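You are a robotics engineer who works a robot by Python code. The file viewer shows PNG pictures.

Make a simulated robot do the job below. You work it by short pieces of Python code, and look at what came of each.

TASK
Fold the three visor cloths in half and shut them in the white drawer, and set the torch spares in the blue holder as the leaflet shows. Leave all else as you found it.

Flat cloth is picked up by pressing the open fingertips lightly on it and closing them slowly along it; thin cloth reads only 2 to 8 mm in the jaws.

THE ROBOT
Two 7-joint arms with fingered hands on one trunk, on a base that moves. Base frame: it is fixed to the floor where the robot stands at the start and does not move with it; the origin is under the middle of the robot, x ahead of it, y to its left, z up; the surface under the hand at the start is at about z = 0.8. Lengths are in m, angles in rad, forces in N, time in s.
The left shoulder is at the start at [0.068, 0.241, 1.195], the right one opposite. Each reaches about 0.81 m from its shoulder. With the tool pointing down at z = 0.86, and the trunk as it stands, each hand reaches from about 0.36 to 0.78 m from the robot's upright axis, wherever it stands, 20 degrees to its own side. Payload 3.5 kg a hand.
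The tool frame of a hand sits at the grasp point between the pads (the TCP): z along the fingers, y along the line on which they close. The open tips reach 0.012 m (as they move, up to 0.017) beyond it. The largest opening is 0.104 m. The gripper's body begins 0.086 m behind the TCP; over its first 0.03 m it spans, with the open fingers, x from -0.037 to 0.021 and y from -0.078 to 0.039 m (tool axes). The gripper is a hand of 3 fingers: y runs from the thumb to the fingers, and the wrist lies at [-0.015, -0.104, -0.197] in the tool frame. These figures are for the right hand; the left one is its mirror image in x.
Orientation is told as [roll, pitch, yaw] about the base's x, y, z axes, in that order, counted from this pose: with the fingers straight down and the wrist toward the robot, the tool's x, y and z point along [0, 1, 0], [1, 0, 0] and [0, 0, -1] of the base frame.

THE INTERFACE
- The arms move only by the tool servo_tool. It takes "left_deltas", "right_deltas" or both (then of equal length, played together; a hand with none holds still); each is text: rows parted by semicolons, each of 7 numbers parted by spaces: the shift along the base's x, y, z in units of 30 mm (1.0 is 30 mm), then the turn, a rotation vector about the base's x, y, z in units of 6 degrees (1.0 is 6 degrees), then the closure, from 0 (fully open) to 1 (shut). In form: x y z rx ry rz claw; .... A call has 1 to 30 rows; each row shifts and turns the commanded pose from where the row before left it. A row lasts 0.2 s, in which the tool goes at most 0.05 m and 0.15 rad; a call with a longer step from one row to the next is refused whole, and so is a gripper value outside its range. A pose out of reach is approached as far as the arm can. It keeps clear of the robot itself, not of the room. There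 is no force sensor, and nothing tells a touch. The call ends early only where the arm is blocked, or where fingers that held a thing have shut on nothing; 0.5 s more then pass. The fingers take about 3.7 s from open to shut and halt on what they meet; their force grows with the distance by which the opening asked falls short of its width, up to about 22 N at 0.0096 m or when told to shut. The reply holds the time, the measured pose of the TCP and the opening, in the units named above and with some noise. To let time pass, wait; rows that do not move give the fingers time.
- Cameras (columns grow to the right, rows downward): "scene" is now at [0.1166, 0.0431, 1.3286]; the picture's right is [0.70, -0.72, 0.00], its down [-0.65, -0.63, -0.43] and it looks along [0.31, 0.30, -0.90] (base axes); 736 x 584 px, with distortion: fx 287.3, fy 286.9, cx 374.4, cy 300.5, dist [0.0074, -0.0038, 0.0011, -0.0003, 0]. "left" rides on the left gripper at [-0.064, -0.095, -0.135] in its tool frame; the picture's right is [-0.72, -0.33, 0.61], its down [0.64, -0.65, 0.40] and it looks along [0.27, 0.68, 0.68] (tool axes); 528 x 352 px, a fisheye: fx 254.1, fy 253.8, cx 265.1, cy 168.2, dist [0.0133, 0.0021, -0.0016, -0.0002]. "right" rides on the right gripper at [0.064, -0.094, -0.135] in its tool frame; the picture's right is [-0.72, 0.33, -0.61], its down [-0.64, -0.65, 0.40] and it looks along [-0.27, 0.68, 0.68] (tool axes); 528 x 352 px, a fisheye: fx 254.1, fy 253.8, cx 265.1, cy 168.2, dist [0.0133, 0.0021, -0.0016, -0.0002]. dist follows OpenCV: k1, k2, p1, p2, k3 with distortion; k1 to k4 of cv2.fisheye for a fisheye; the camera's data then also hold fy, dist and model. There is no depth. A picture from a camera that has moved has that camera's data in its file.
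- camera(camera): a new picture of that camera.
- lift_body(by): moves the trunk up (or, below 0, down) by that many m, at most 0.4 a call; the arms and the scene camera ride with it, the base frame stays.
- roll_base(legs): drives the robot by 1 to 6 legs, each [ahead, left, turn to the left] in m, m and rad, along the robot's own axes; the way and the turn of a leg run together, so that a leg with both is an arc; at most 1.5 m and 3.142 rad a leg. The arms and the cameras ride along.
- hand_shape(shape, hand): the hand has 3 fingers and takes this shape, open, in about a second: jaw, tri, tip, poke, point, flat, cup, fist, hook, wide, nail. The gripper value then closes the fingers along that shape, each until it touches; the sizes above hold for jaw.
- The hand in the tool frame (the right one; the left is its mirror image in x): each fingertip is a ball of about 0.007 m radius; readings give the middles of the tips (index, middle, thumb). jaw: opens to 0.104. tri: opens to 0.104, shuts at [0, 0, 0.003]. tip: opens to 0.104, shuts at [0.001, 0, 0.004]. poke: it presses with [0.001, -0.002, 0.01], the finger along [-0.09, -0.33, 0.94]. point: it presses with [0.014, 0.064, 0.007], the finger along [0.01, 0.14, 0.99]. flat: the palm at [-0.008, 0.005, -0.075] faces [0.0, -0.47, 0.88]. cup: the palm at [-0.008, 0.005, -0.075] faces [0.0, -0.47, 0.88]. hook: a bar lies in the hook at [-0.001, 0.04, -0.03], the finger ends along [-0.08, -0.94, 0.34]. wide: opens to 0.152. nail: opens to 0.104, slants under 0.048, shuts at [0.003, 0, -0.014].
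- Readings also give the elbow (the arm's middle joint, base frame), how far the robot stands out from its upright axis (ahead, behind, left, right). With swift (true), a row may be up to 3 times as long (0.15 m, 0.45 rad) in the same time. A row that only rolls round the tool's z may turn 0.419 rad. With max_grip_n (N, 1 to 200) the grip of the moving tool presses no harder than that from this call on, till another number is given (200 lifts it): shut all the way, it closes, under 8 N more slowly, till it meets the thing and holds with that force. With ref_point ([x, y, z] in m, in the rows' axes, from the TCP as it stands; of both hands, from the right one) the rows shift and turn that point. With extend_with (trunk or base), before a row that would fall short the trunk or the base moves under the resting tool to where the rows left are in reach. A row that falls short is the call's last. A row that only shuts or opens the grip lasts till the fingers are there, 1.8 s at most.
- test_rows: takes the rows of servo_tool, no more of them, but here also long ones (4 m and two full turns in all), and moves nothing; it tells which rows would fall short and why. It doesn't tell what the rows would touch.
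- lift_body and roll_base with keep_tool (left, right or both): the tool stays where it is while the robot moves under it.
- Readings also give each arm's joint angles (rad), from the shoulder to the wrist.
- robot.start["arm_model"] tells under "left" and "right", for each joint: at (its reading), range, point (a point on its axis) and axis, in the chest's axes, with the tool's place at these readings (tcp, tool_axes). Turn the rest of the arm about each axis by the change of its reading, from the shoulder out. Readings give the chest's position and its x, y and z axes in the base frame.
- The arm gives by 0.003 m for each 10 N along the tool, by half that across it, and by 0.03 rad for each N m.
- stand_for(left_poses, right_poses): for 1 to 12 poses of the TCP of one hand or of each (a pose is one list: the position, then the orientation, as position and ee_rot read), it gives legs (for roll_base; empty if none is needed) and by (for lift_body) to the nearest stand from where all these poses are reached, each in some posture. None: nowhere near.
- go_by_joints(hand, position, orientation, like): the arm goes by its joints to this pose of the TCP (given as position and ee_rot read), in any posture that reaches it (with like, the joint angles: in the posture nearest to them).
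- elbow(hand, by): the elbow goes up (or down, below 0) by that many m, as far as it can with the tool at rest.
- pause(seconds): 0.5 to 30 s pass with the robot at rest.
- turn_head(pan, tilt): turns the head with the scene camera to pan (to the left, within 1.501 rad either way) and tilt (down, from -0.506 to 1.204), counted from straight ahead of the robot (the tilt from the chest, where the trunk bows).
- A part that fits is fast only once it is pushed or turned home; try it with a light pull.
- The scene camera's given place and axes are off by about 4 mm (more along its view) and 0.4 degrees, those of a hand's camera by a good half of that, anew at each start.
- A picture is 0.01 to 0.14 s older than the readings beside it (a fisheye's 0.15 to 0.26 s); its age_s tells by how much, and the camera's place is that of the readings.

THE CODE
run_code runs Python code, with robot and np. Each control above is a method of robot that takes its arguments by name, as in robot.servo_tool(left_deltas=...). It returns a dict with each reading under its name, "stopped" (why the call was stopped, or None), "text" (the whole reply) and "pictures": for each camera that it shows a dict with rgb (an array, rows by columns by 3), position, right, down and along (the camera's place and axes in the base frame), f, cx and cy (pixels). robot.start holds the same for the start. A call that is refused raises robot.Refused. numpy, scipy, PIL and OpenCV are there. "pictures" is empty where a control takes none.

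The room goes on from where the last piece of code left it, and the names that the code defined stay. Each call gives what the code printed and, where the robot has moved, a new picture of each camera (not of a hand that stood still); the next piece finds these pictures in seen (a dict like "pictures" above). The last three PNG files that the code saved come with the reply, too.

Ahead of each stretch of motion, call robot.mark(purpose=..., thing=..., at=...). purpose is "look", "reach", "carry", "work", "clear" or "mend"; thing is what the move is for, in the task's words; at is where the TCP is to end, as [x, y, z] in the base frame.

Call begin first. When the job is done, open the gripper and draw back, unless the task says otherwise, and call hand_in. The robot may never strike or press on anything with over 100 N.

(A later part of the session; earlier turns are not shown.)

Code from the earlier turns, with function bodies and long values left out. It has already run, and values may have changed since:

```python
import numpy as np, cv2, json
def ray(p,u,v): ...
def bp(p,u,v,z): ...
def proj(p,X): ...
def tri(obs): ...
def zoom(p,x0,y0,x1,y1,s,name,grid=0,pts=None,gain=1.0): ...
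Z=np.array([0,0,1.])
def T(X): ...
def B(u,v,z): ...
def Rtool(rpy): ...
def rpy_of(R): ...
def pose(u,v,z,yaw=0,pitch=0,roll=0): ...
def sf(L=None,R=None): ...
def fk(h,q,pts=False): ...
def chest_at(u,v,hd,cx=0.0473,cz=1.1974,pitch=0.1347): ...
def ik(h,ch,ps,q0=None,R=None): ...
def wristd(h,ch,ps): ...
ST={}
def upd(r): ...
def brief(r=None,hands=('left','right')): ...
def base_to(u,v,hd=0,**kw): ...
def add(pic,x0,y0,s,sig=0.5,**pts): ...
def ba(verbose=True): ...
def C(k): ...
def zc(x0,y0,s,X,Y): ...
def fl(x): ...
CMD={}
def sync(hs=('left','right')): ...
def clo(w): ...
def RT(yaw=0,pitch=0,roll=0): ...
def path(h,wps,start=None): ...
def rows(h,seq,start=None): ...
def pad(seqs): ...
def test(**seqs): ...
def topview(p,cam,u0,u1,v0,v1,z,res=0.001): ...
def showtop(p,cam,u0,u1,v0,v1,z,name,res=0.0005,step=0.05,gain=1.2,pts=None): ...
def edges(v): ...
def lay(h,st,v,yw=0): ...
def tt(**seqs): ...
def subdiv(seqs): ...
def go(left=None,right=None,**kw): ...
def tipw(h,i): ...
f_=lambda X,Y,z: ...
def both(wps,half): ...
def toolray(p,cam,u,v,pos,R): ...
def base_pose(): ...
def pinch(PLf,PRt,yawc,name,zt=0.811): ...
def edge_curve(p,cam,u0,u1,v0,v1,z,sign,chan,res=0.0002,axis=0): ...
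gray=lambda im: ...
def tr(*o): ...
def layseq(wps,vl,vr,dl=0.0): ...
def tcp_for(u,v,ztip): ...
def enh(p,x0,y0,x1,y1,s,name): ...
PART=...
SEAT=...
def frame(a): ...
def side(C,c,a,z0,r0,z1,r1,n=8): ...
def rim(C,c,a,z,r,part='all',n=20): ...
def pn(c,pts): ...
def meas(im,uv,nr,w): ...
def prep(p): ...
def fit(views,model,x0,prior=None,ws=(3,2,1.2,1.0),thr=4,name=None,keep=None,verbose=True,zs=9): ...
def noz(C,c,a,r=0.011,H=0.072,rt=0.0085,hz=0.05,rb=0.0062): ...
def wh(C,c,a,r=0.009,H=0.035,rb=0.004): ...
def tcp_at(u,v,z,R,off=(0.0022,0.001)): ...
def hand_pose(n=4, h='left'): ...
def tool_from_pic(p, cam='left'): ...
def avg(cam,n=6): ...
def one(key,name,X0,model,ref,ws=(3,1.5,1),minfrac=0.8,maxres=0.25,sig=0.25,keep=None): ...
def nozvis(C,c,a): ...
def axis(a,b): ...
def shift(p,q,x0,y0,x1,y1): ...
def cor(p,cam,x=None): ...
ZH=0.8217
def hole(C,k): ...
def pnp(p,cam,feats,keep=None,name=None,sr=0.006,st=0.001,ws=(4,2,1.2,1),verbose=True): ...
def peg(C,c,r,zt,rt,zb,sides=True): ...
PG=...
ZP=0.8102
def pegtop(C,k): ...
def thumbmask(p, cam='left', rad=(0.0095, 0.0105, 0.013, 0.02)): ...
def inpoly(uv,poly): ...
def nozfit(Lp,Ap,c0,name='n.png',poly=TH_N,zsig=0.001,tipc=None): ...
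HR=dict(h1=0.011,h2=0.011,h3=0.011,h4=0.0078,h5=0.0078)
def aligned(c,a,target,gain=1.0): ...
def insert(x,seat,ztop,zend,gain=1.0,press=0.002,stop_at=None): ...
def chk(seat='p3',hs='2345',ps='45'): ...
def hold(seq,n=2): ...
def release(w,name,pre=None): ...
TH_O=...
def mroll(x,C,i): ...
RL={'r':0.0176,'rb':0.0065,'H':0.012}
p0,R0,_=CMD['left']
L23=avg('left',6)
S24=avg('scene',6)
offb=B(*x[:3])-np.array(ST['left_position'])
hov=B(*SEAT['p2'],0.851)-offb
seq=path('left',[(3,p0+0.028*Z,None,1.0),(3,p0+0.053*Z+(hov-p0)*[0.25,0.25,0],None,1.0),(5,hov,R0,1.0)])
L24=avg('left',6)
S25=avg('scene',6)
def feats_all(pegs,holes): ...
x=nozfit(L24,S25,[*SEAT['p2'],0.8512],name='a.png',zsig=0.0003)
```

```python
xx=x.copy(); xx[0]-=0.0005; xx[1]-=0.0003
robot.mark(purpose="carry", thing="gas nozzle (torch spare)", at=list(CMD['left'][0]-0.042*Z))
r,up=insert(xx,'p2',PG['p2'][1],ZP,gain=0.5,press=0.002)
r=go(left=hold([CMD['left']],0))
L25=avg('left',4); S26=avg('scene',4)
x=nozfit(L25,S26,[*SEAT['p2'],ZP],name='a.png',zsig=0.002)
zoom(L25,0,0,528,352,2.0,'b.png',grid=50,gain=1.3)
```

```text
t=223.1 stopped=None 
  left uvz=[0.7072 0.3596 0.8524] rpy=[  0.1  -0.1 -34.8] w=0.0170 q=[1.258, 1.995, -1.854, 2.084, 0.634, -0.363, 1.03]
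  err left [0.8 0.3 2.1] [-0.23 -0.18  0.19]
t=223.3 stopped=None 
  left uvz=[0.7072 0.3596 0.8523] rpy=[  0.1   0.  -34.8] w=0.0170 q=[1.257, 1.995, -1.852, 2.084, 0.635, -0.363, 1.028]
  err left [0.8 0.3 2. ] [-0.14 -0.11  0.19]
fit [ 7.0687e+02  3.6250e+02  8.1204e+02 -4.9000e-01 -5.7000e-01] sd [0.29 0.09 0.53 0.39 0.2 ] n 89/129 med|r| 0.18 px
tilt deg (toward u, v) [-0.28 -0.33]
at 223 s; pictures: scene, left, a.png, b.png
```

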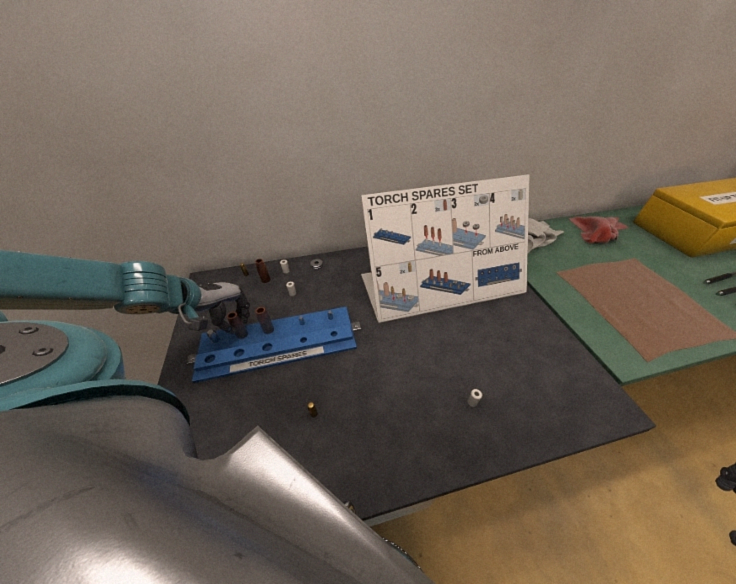

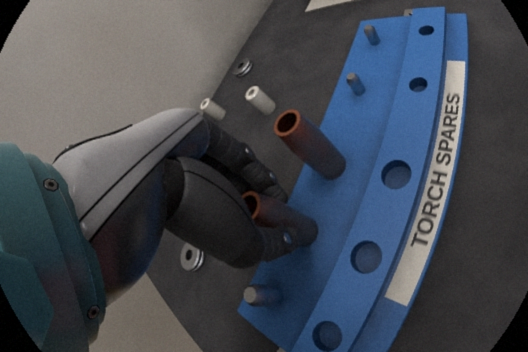

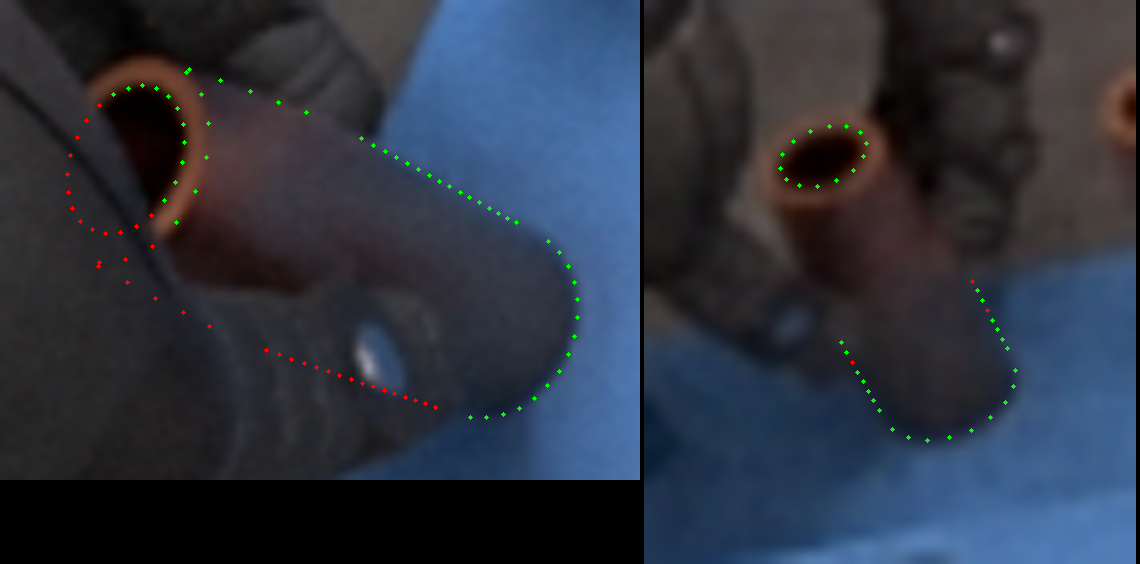

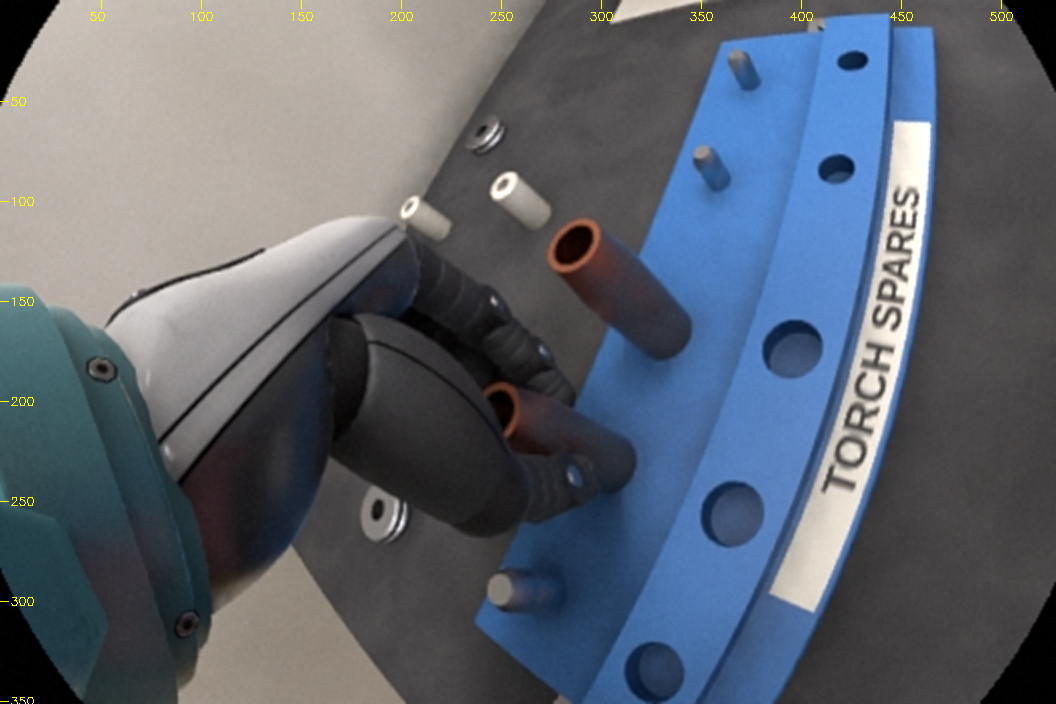

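```python
p,R,c=CMD['left']; pre=p+0.0015*Z
R2=RT(-35); g2=tcp_at(*PART['n2'],0.843,R2,(0.0026,0.0))
w=clo(0.044)
s1=[(pre,R,clo(0.042))]
s2=path('left',[(3,pre+0.035*Z,None,w),(2,pre+0.052*Z+(g2-pre)*[0.12,0.12,0],None,w),(6,g2+0.052*Z+(pre-g2)*[0.06,0.06,0],R2,w),(2,g2+0.032*Z,None,w),(3,g2,None,w)],start=s1[-1])
print(tt(left=s1+s2))
print(np.array([T(q[0]) for q in s2]))
```

```text
every row is in reach
[[0.7064 0.3593 0.8618]
 [0.7064 0.3593 0.875 ]
 [0.7064 0.3593 0.8868]
 [0.7144 0.3572 0.8978]
 [0.7302 0.3532 0.9038]
 [0.7517 0.3477 0.9036]
 [0.7821 0.3399 0.9028]
 [0.8163 0.3311 0.9016]
 [0.8494 0.3226 0.8999]
 [0.8765 0.3156 0.8977]
 [0.8924 0.3115 0.895 ]
 [0.9006 0.3094 0.8868]
 [0.9043 0.3085 0.875 ]
 [0.9043 0.3085 0.8633]
 [0.9043 0.3085 0.8514]
 [0.9043 0.3085 0.843 ]]
at 223 s; pictures: scene
```

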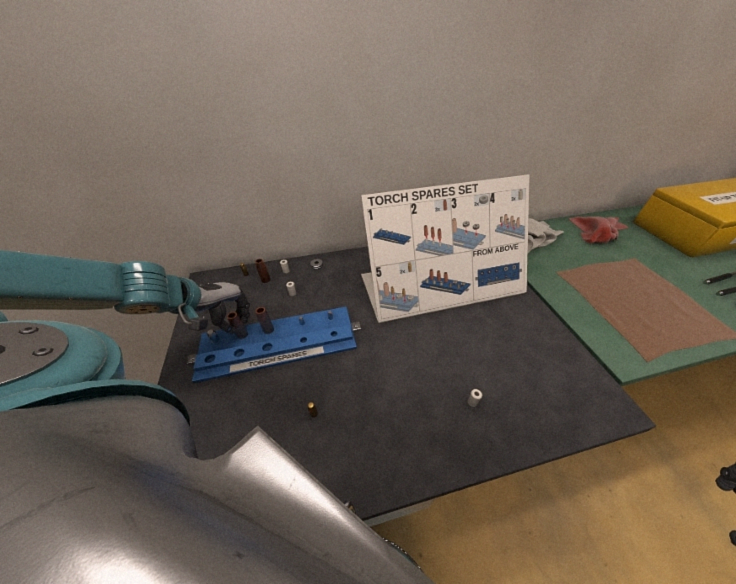

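```python
robot.mark(purpose="clear", thing="gas nozzle (torch spare)", at=list(pre+0.05*Z))
r=go(left=[(p,R,w)],quiet=True); print(r['left_width'],r['stopped'])
robot.mark(purpose="reach", thing="gas nozzle (torch spare)", at=list(g2))
r=go(left=hold(s2,1))
L26=avg('left',6); S27=avg('scene',6)
x=nozfit(L26,S27,[*PART['n2'],0.8002],name='a.png',poly=TH_O,zsig=0.0003)
Rm=Rtool(ST['left_ee_rot']); print('in tool',(Rm.T@(B(*x[:3])-ST['left_position'])*1000).round(1))
zoom(L26,0,0,528,352,2.0,'b.png',grid=50,gain=1.3)
```

```text
0.0439 None
t=228.5 stopped=None 
  left uvz=[0.9052 0.3092 0.8428] rpy=[  0.    0.1 -34.8] w=0.0437 q=[0.911, 1.431, -1.21, 1.134, 1.747, -0.499, -0.127]
  err left [ 0.9  0.8 -0.2] [0.08 0.08 0.19]
fit [ 9.0521e+02  3.1099e+02  8.0179e+02 -1.0700e+00 -2.3000e-01] sd [0.27 0.08 0.46 0.33 0.18] n 94/129 med|r| 0.11 px
tilt deg (toward u, v) [-0.61 -0.13]
in tool [ 1.5 -0.9 41. ]
at 229 s; pictures: scene, left, a.png, b.png
```

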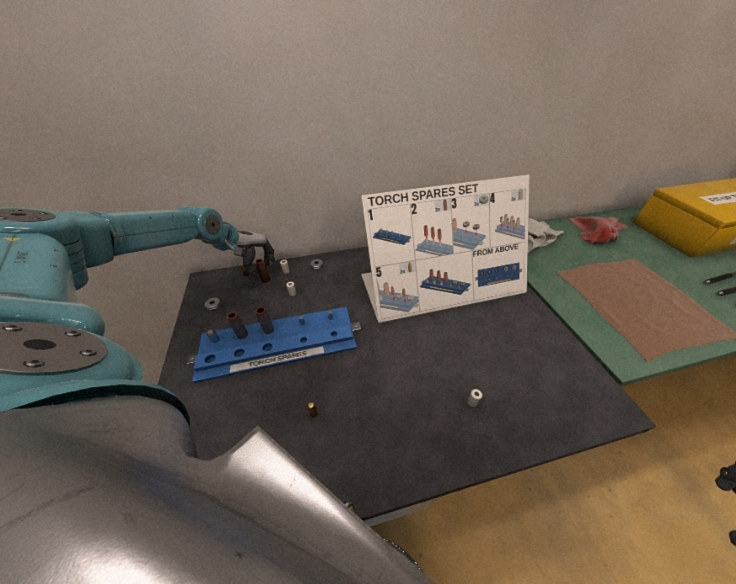

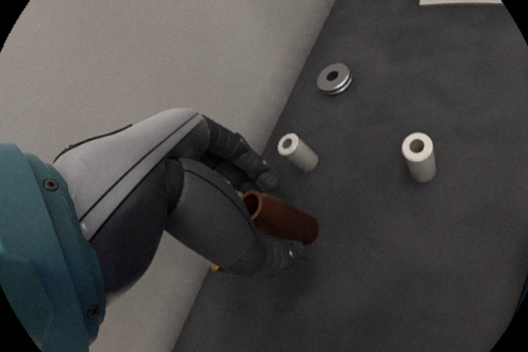

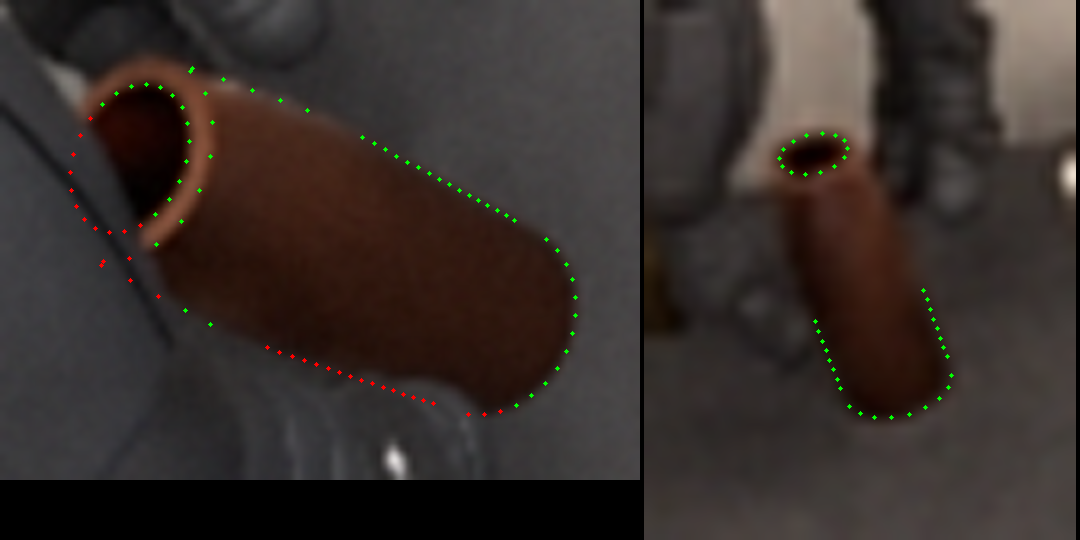

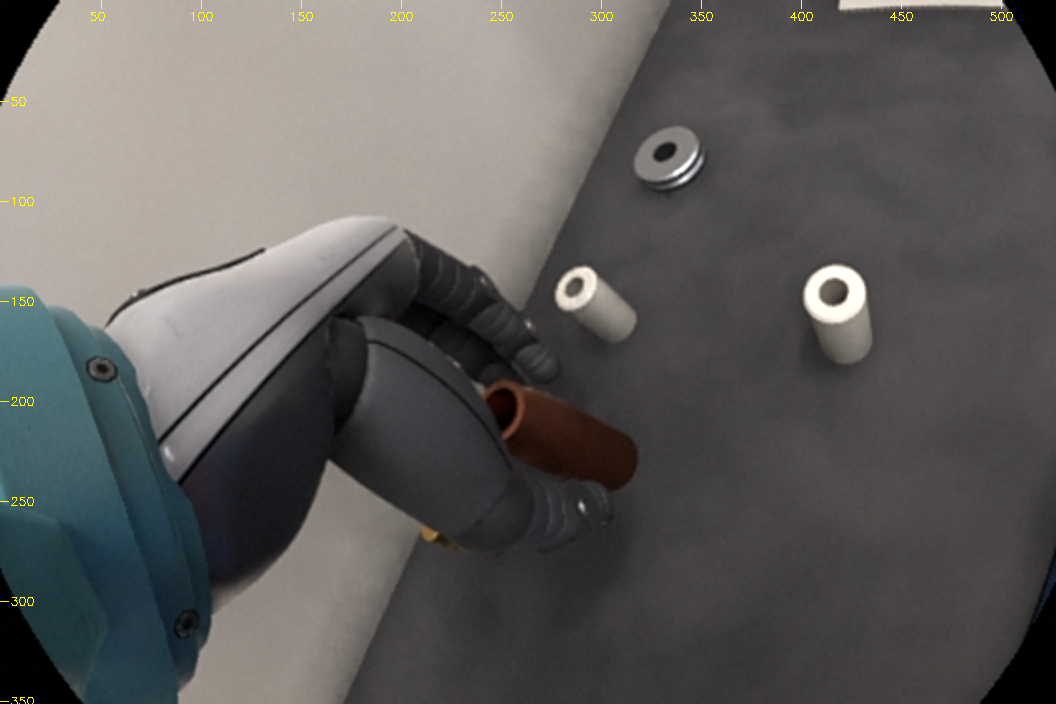

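```python
p0,R0,_=CMD['left']
def plan_carry(p0,R0,hov,R1,lift,n=6):
    return path('left',[(3,p0+0.55*lift*Z,None,1.0),(3,p0+lift*Z+(hov-p0)*[0.2,0.2,0],None,1.0),(n,hov,R1,1.0)],start=(p0,R0,1.0))
for yaw in(-35,-42,-50):
    R1=RT(yaw); hov=tcp_at(*SEAT['p1'],0.8935,R1,(0.0026,-0.0012))-np.array(B(0.0008,0.0004,0))
    seq=plan_carry(p0,R0,hov,R1,0.053,7)
    print(yaw,tt(left=[(p0,R0,1.0)]+seq+[(hov-0.043*Z,R1,1.0)]))
print(robot.start['arm_model']['left'])
```

```text
-35 every row is in reach
-42 every row is in reach
-50 every row is in reach
{'at': [-0.43476, 0.66305, 0.21066, 2.48413, 0.44104, -1.25, 0.42062], 'range': [[-1.15192, 2.96706], [-0.40143, 2.56563], [-2.56563, 2.56563], [0.03491, 2.51327], [-2.86234, 2.86234], [-2.00713, 2.00713], [-3.00197, 3.00197]], 'point': [[0.02, 0.1735, 0.0], [0.02, 0.2405, 0.0], [-0.01, 0.2962, -0.0647], [-0.0531, 0.4309, -0.2241], [0.0372, 0.411, -0.209], [0.1958, 0.3378, -0.136], [0.2345, 0.3379, -0.1751]], 'axis': [[0.0, -1.0, 0.0], [0.907, 0.0, -0.4212], [0.3319, -0.6156, 0.7148], [-0.064, -0.7707, -0.634], [-0.8379, 0.3866, -0.3854], [-0.2892, -0.9132, -0.2872], [-0.7036, -0.0007, 0.7106]], 'slides': [False, False, False, False, False, False, False], 'tcp': [0.3258, 0.3229, -0.3175], 'tool_axes': [[-0.001, 1.0, -0.0001], [0.9909, 0.001, 0.1343], [0.1343, 0.0001, -0.9909]]}
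at 229 s; pictures: scene
```

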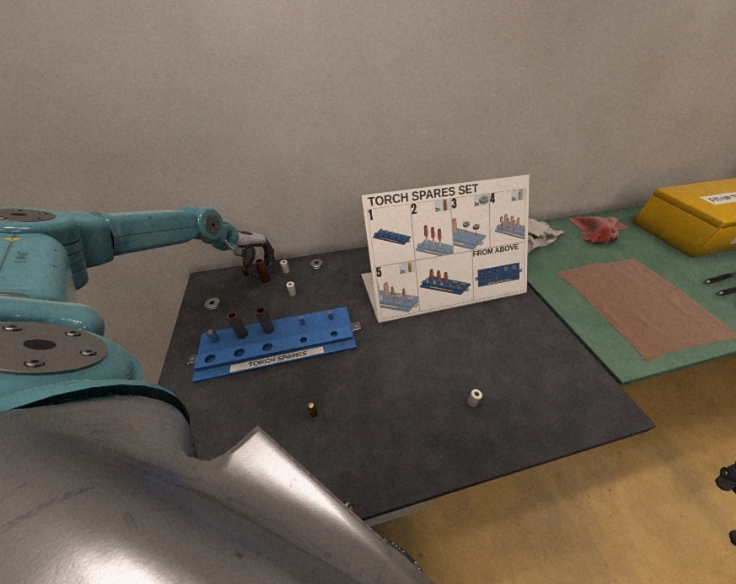

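```python
R1=RT(-35); hov=tcp_at(*SEAT['p1'],0.8935,R1,(0.0026,-0.0012))-np.array(B(0.0008,0.0004,0))
seq=plan_carry(p0,R0,hov,R1,0.053,7)
r=go(left=[(p0,R0,1.0)],max_grip_n=15,quiet=True); print(r['left_width'])
if 0.014<r['left_width']<0.024:
    robot.mark(purpose="carry", thing="gas nozzle (torch spare)", at=list(hov-0.041*Z))
    r=go(left=hold(seq,1))
    L27=avg('left',6); S28=avg('scene',6)
    pnp(L27,'left',feats_all(['p4','p5'],['h1','h2','h3','h4','h5']))
    pnp(S28,'scene',feats_all(['p4','p5'],['h1','h2','h3','h4','h5']))
    x=nozfit(L27,S28,[*SEAT['p1'],0.8512],name='a.png',zsig=0.0003); print((x[:2]-SEAT['p1'])*1000)
    zoom(L27,0,0,528,352,2.0,'b.png',grid=50,gain=1.3)
```

```text
0.0159
t=233.4 stopped=None 
  left uvz=[0.7066 0.4195 0.8941] rpy=[  0.1  -0.1 -34.8] w=0.0154 q=[1.011, 2.178, -1.684, 2.065, 1.147, -0.152, 0.555]
  err left [-0.1  0.3  0.6] [-0.01 -0.16  0.19]
pnp left [ 0.23 -0.29  0.12] [-1.33 -1.22  3.46] n 152/152 med 0.09
pnp scene [ 0.01 -0.    0.05] [ 0.2  -0.04  0.01] n 148/152 med 0.13
fit [708.05 423.06 854.77  -3.65  -3.53] sd [0.26 0.14 0.44 0.51 0.3 ] n 78/129 med|r| 0.20 px
tilt deg (toward u, v) [-2.09 -2.02]
[0.03863528 0.65702488]
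at 233 s; pictures: scene, left, a.png, b.png
```

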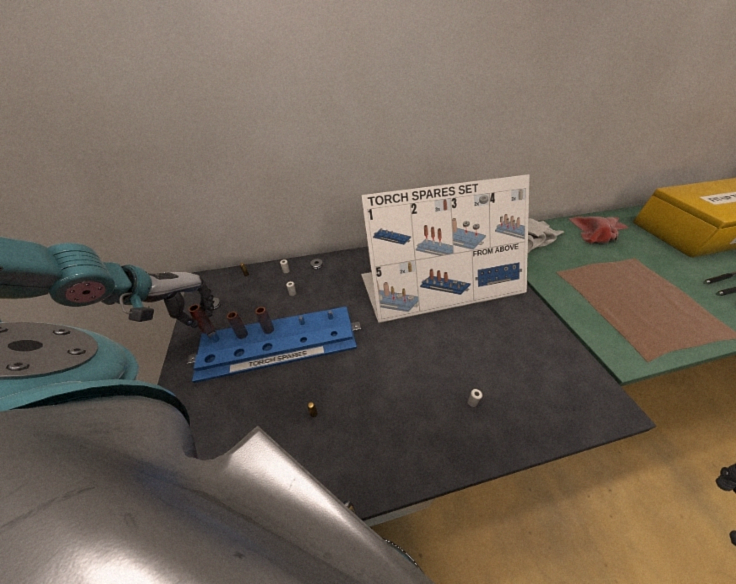

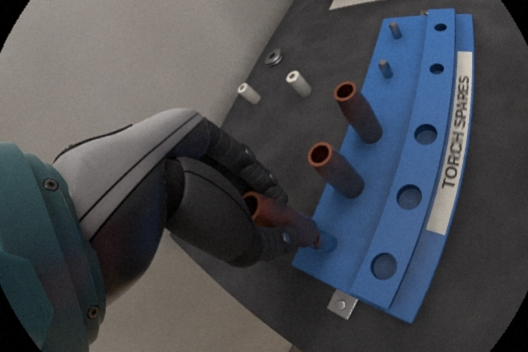

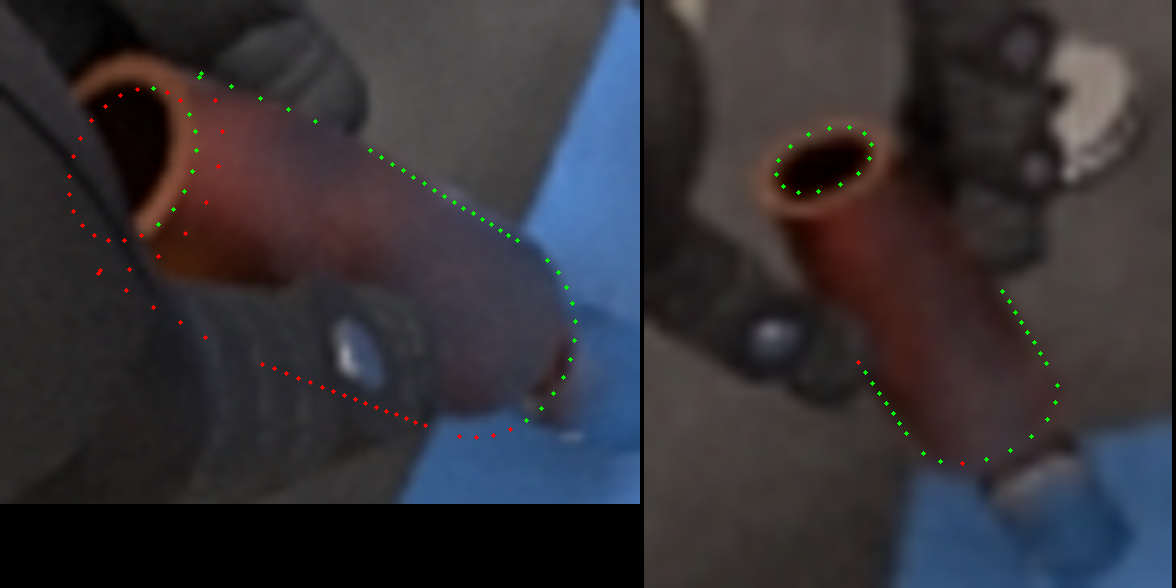

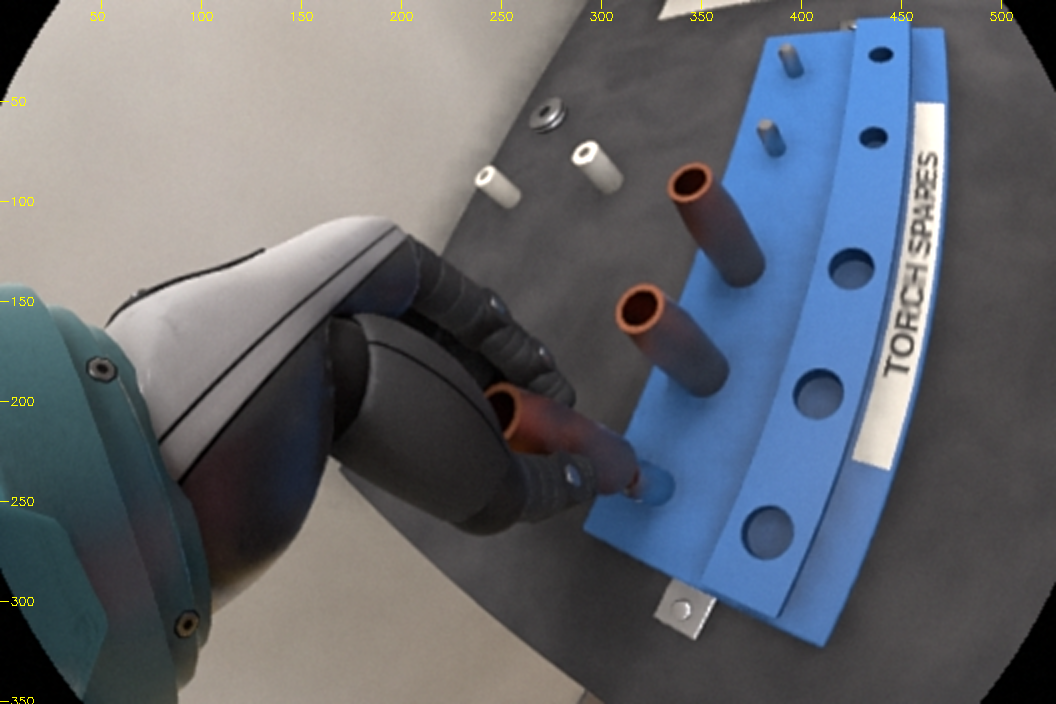

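```python
L27b=dict(L27); L27b.pop('dx')
x=nozfit(L27b,None,[*SEAT['p1'],0.8512],name='a.png',zsig=0.0003); print((x[:2]-SEAT['p1'])*1000)
x2=nozfit(L27b,S28,[*SEAT['p1'],0.8512],name='a.png',zsig=0.0003); print((x2[:2]-SEAT['p1'])*1000)
print(L27.get('age_s'),S28.get('age_s'))
```

```text
fit [ 7.0736e+02  4.2267e+02  8.5138e+02  7.2000e-01 -1.1400e+00] sd [0.24 0.13 0.37 0.34 0.24] n 53/90 med|r| 0.21 px
tilt deg (toward u, v) [ 0.41 -0.65]
[-0.65617217  0.27366531]
fit [ 7.0700e+02  4.2263e+02  8.5193e+02  4.1000e-01 -9.5000e-01] sd [0.24 0.13 0.36 0.34 0.24] n 92/129 med|r| 0.21 px
tilt deg (toward u, v) [ 0.24 -0.54]
[-1.01358749  0.22520747]
0.168 0.043
at 233 s; pictures: a.png
```

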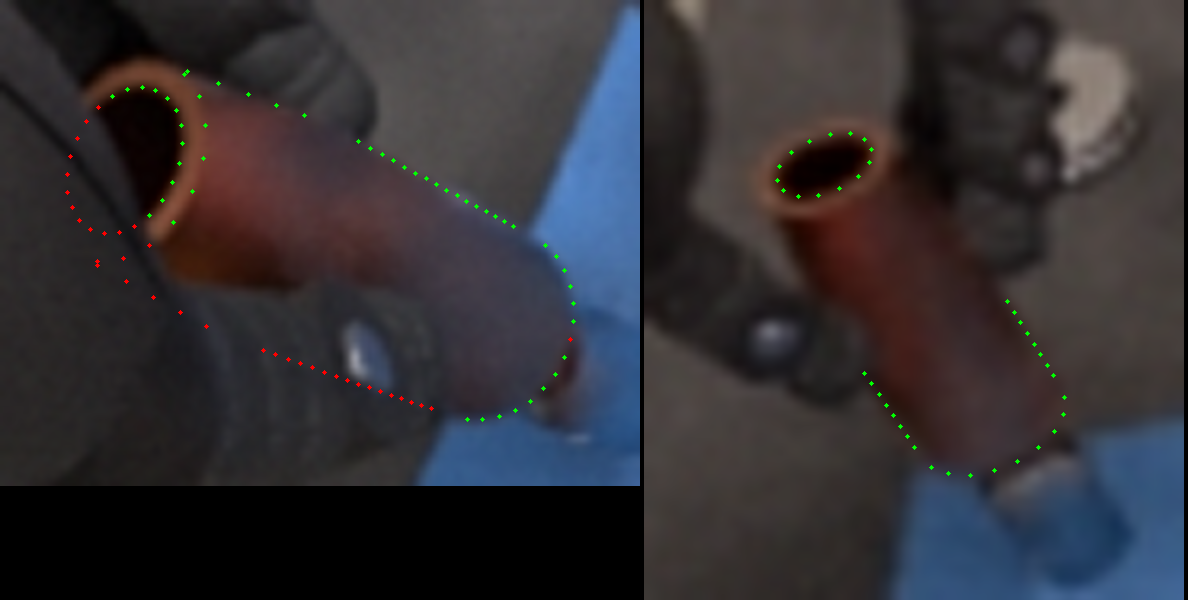

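```python
xx=x.copy(); xx[0]+=0.0003
robot.mark(purpose="carry", thing="gas nozzle (torch spare)", at=list(CMD['left'][0]-0.042*Z))
r,up=insert(xx,'p1',PG['p1'][1],ZP,gain=0.5,press=0.002)
L28=avg('left',4); S29=avg('scene',4)
x=nozfit(L28,S29,[*SEAT['p1'],ZP],name='a.png',zsig=0.002)
print(r['text'])
```

```text
t=235.6 stopped=None 
  left uvz=[0.7078 0.4194 0.8524] rpy=[ -0.3  -0.3 -34.9] w=0.0154 q=[1.244, 2.101, -1.913, 1.99, 0.974, -0.178, 0.623]
  err left [0.9 0.3 2.1] [-0.04  0.15  0.13]
fit [ 7.0764e+02  4.2275e+02  8.1151e+02 -5.1000e-01 -5.4000e-01] sd [0.21 0.08 0.37 0.31 0.18] n 92/129 med|r| 0.12 px
tilt deg (toward u, v) [-0.29 -0.31]
t: 235.6
left_position: [0.7831, 0.2522, 0.8524]
left_ee_rot: [-0.005, -0.005, -0.832]
left_width: 0.0154
left_shape: jaw
left_fingertips: [[-0.0063, 0.013, 0.0046], [0.0114, 0.0138, 0.0042], [0.0009, -0.0179, 0.0037]]
left_joint angles: [1.244, 2.101, -1.913, 1.99, 0.974, -0.178, 0.623]
left_elbow: [0.59, 0.49, 1.244]
right_position: [0.1109, -0.2851, 0.95]
right_ee_rot: [0.002, -0.141, -0.946]
right_width: 0.0384
right_shape: jaw
right_fingertips: [[0.0056, 0.0274, 0.0043], [-0.0114, 0.0275, 0.0044], [0.0, -0.0279, 0.0033]]
right_joint angles: [1.272, 1.396, -1.407, 2.485, 0.602, -1.063, 1.169]
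right_elbow: [-0.254, -0.159, 1.166]
left joints allow a turn about the tool's z of: [0.0, -2.443]
trunk travel left (down, up): [-0.292, 0.462]
robot x, y, heading: [0.1573, 0.2079, -1.097]
stands out: [0.48, 0.24, 0.62, 0.6]
chest position: [0.1767, 0.1672, 1.1979]
chest axes: [[0.45, -0.883, -0.1335], [0.891, 0.454, 0.0005], [0.0601, -0.1192, 0.991]]
head pan, tilt: [0.621, 0.799]
at 236 s; pictures: scene, left, a.png
```

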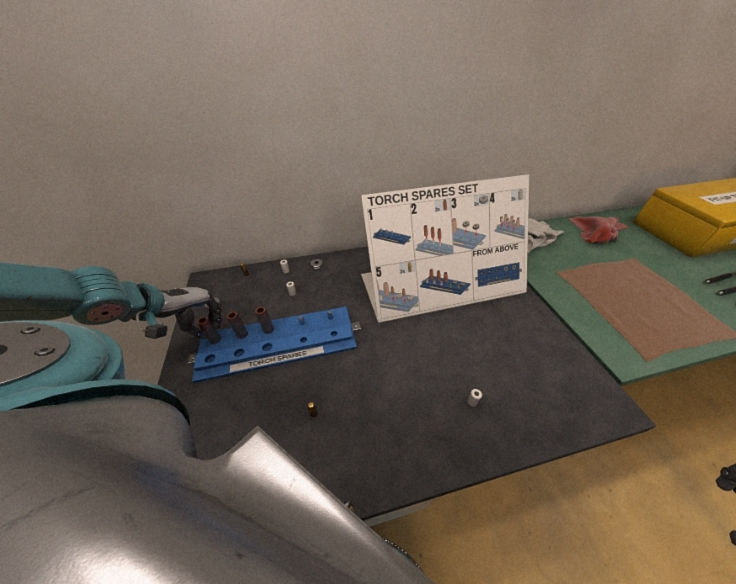

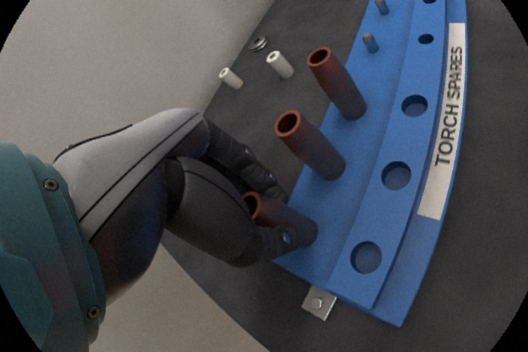

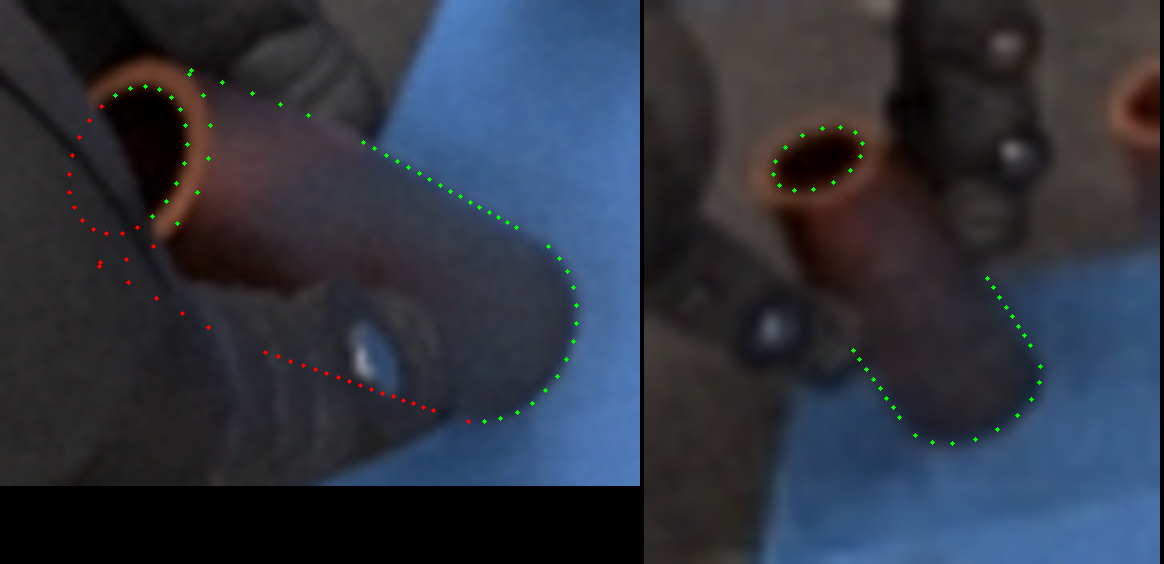

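```python
showtop(L24,'left',0.60,0.76,0.10,0.30,ZH,'a.png',res=0.00025,step=0.02,gain=1.4)
p,R,c=CMD['left']
R2=RT(-35); g2=tcp_at(*PART['r1'],0.8125,R2,(0.0024,0.0))-B(0.0006,0.0005,0)
w=clo(0.044); w2=clo(0.054)
s2=path('left',[(3,p+0.036*Z,None,w),(2,p+0.053*Z+(g2-p)*[0.15,0.15,0],None,w),(4,g2+0.06*Z+(p-g2)*[0.1,0.1,0],R2,w2),(3,g2+0.022*Z,None,w2),(3,g2,None,w2)],start=(p,R,w))
print(np.array([T(q[0]) for q in s2]))
print(tt(left=s2))
for k in('p4','p5'):
  for yaw in(-25,-35,-45):
    print(k,yaw,tt(left=[(g2+0.09*Z,R2,1),(B(*SEAT[k],0.90),RT(yaw),1),(B(*SEAT[k],0.82),RT(yaw),1)]))
```

```text
[[0.7069 0.4191 0.8607]
 [0.7069 0.4191 0.8742]
 [0.7069 0.4191 0.8863]
 [0.7133 0.4203 0.8973]
 [0.7262 0.4226 0.9033]
 [0.7473 0.4264 0.9003]
 [0.7774 0.4318 0.8928]
 [0.8059 0.4369 0.8828]
 [0.8225 0.4398 0.8725]
 [0.8289 0.441  0.8604]
 [0.8336 0.4418 0.8463]
 [0.8353 0.4421 0.8345]
 [0.8353 0.4421 0.8255]
 [0.8353 0.4421 0.8178]
 [0.8353 0.4421 0.8125]]
every row is in reach
p4 -25 every row is in reach
p4 -35 every row is in reach
p4 -45 every row is in reach
p5 -25 every row is in reach
p5 -35 every row is in reach
p5 -45 every row is in reach
at 236 s; pictures: scene, a.png
```

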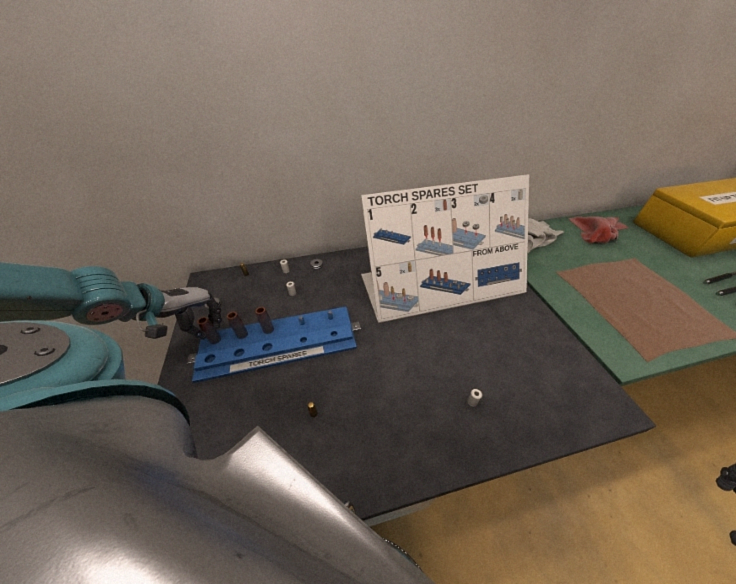

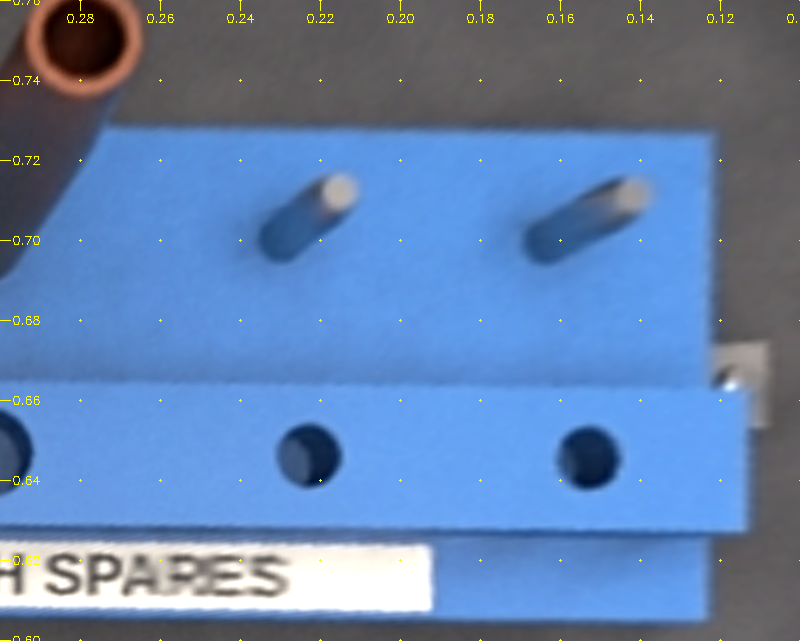

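```python
robot.mark(purpose="clear", thing="gas nozzle (torch spare)", at=list(p+0.05*Z))
r=go(left=[(p,R,w)],quiet=True); print(r['left_width'],r['stopped'])
robot.mark(purpose="reach", thing="steel roll (torch spare)", at=list(g2))
r=go(left=hold(s2,1)); print(r['left_fingertips'])
L29=avg('left',6); S30=avg('scene',6)
zoom(L29,180,120,380,300,5,'b.png',grid=20,gain=1.6)
zoom(S30,170,260,290,350,8,'c.png',grid=10,gain=1.5)
```

```text
0.0421 None
t=240.2 stopped=None 
  left uvz=[0.8356 0.4424 0.8127] rpy=[  0.    0.  -34.9] w=0.0531 q=[-0.267, 1.794, -0.81, 1.311, 0.871, 0.33, 1.143]
  err left [0.3 0.3 0.2] [0.   0.   0.07]
[[-0.007, 0.0335, 0.0042], [0.0106, 0.0334, 0.004], [-0.0001, -0.0342, 0.0025]]
at 240 s; pictures: scene, left, b.png, c.png
```

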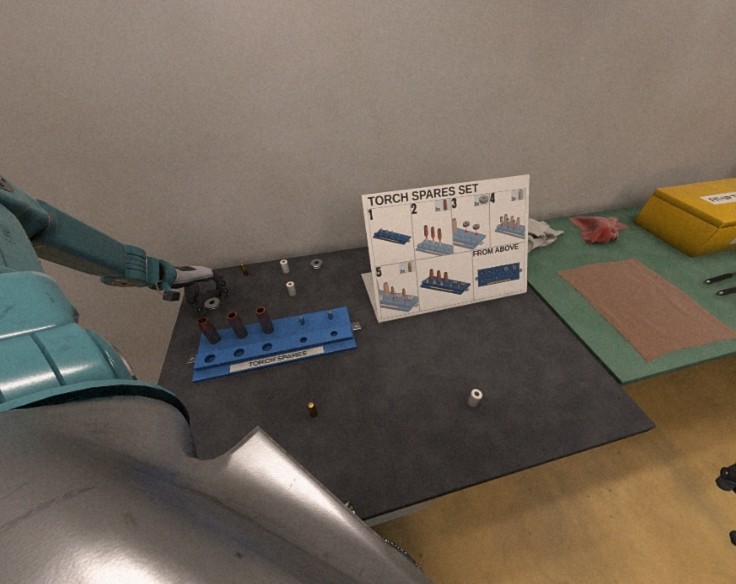

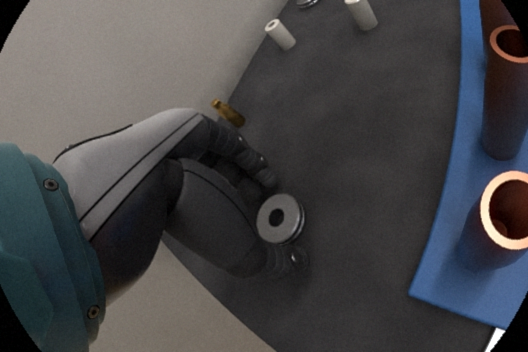

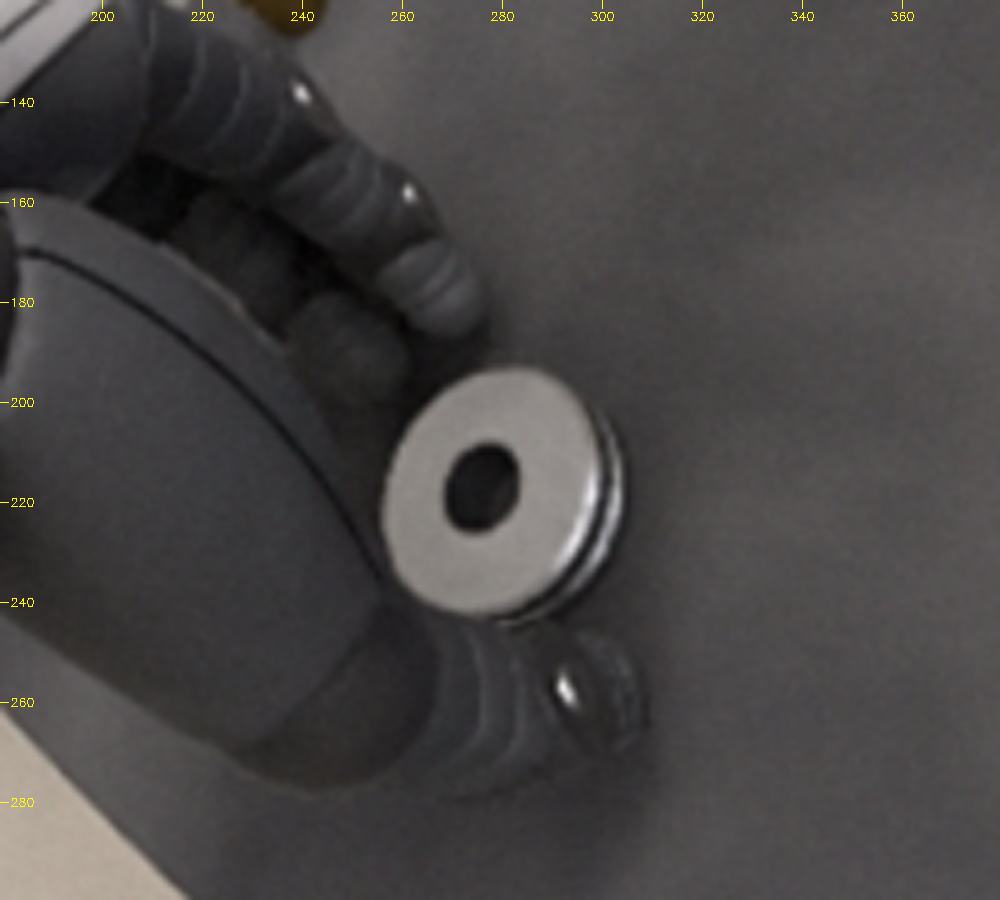

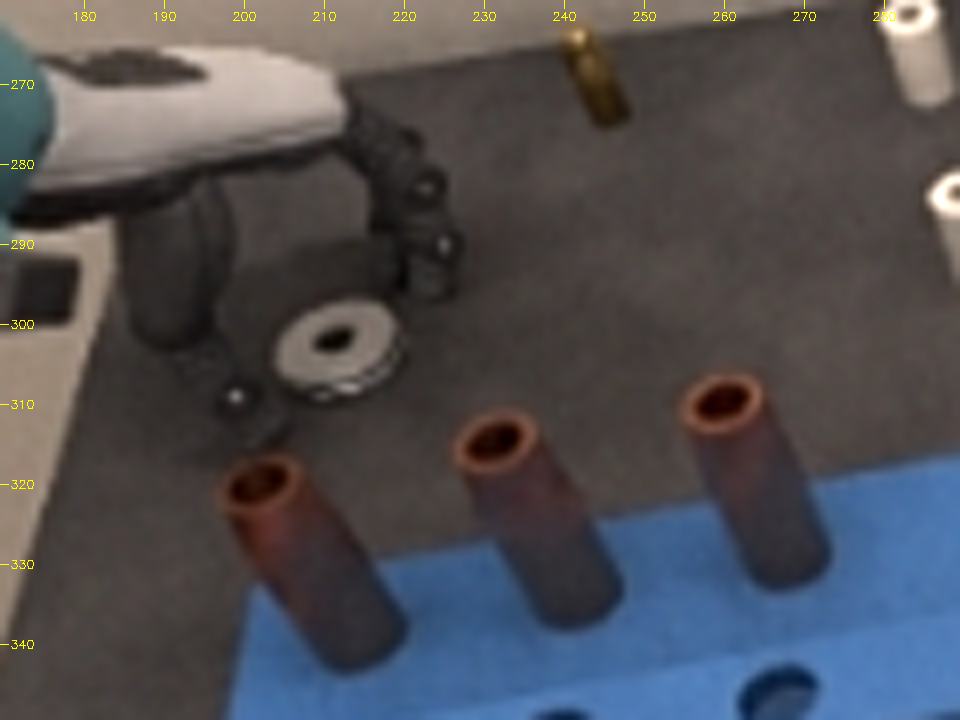

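```python
print(T(ST['left_elbow']))
def rollm(C,c,a): # c = centre of top face
    return rim(C,c,a,0,RL['r'],'far',28)+rim(C,c,a,0,RL['rb'],'all',24)
def rollfit(Lp,Ap,c0,name='a.png',poly=None,zsig=0.001,tsig=0.004):
    m=lambda x,C,i:rollm(C,B(*x[:3]),axis(x[3]*10,x[4]*10))
    views=[(Lp,'left')]+([(Ap,'scene')] if Ap is not None else [])
    x=fit(views,m,[*c0,0,0],prior=lambda x:[(x[2]-c0[2])/zsig,x[3]/tsig,x[4]/tsig],keep=(lambda i,uv:~inpoly(uv,poly) if i==0 else np.ones(len(uv),bool)) if poly is not None else None,name=name)
    print('tilt deg (toward u, v)',np.degrees(x[3:]*10).round(2)); return x
def intool(x): 
    Rm=Rtool(ST['left_ee_rot']); o=Rm.T@(B(*x[:3])-ST['left_position']); print('in tool',(o*1000).round(1)); return o
x=rollfit(L29,S30,[*PART['r1'],0.8122]); intool(x)
zoom(L29,200,90,260,135,14,'b.png',grid=10,gain=1.8)
```

```text
[0.5858 0.5043 1.23  ]
fit [ 8.3431e+02  4.4384e+02  8.1413e+02  1.3200e+00 -3.9000e-01] sd [0.38 0.07 0.45 0.95 1.17] n 78/78 med|r| 0.14 px
tilt deg (toward u, v) [ 0.75 -0.23]
in tool [ 0.4 -1.9 -1.4]
at 240 s; pictures: a.png, b.png
```

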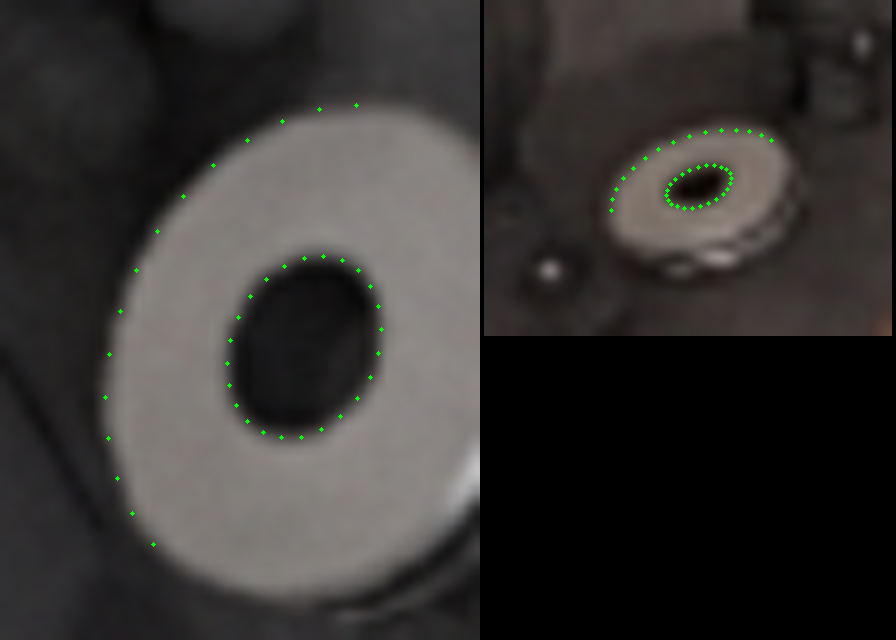

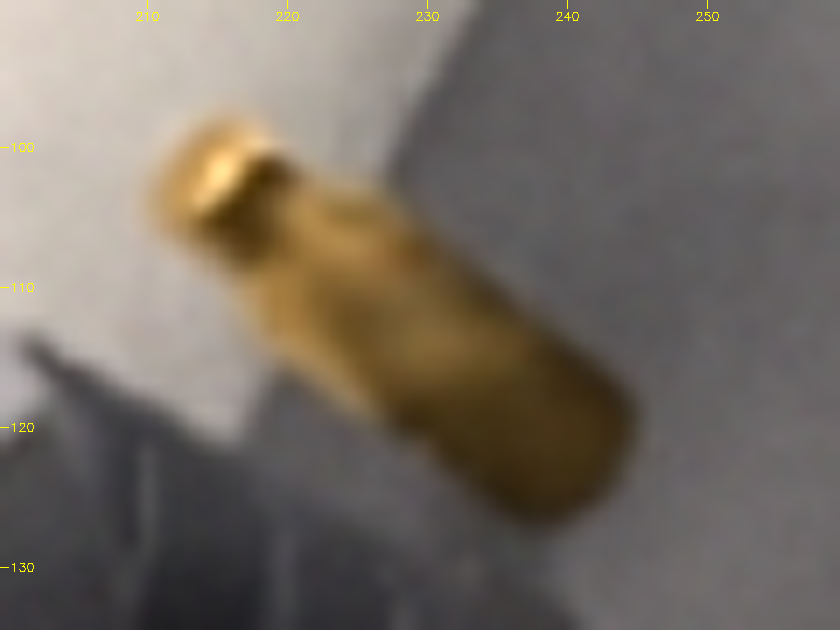

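```python
m=lambda x,C,i:rim(C,B(x[0],x[1],0.8122),Z,0,x[2],'far',28)+rim(C,B(x[0],x[1],0.8122),Z,0,x[3],'all',24)
xr=fit([(L29,'left')],m,[0.8357,0.4442,0.0178,0.0065])
p0,R0,_=CMD['left']
r=go(left=[(p0,R0,1.0)],max_grip_n=12); print(r['left_fingertips'])
L30=avg('left',6); S31=avg('scene',6)
RL['r'],RL['rb']=xr[2],xr[3]
x=rollfit(L30,None,[xr[0],xr[1],0.8122]); intool(x)
zoom(L30,180,120,380,300,5,'b.png',grid=20,gain=1.6)
```

```text
fit [835.93 443.83  17.59   6.56] sd [0.08 0.06 0.1  0.05] n 39/39 med|r| 0.09 px
t=241.9 stopped=None 
  left uvz=[0.8355 0.4427 0.8126] rpy=[  0.1   0.  -34.9] w=0.0290 q=[-0.265, 1.794, -0.812, 1.311, 0.873, 0.328, 1.141]
  err left [0.2 0.6 0.1] [ 0.08 -0.08  0.07]
[[-0.0056, 0.0199, 0.004], [0.0103, 0.0203, 0.0037], [0.0003, -0.0237, 0.0031]]
fit [836.89 444.7  812.57  -2.    -1.98] sd [0.71 0.07 0.85 1.19 1.68] n 36/39 med|r| 0.16 px
tilt deg (toward u, v) [-1.15 -1.13]
in tool [2.4 0.  0. ]
at 242 s; pictures: scene, left, a.png, b.png
```

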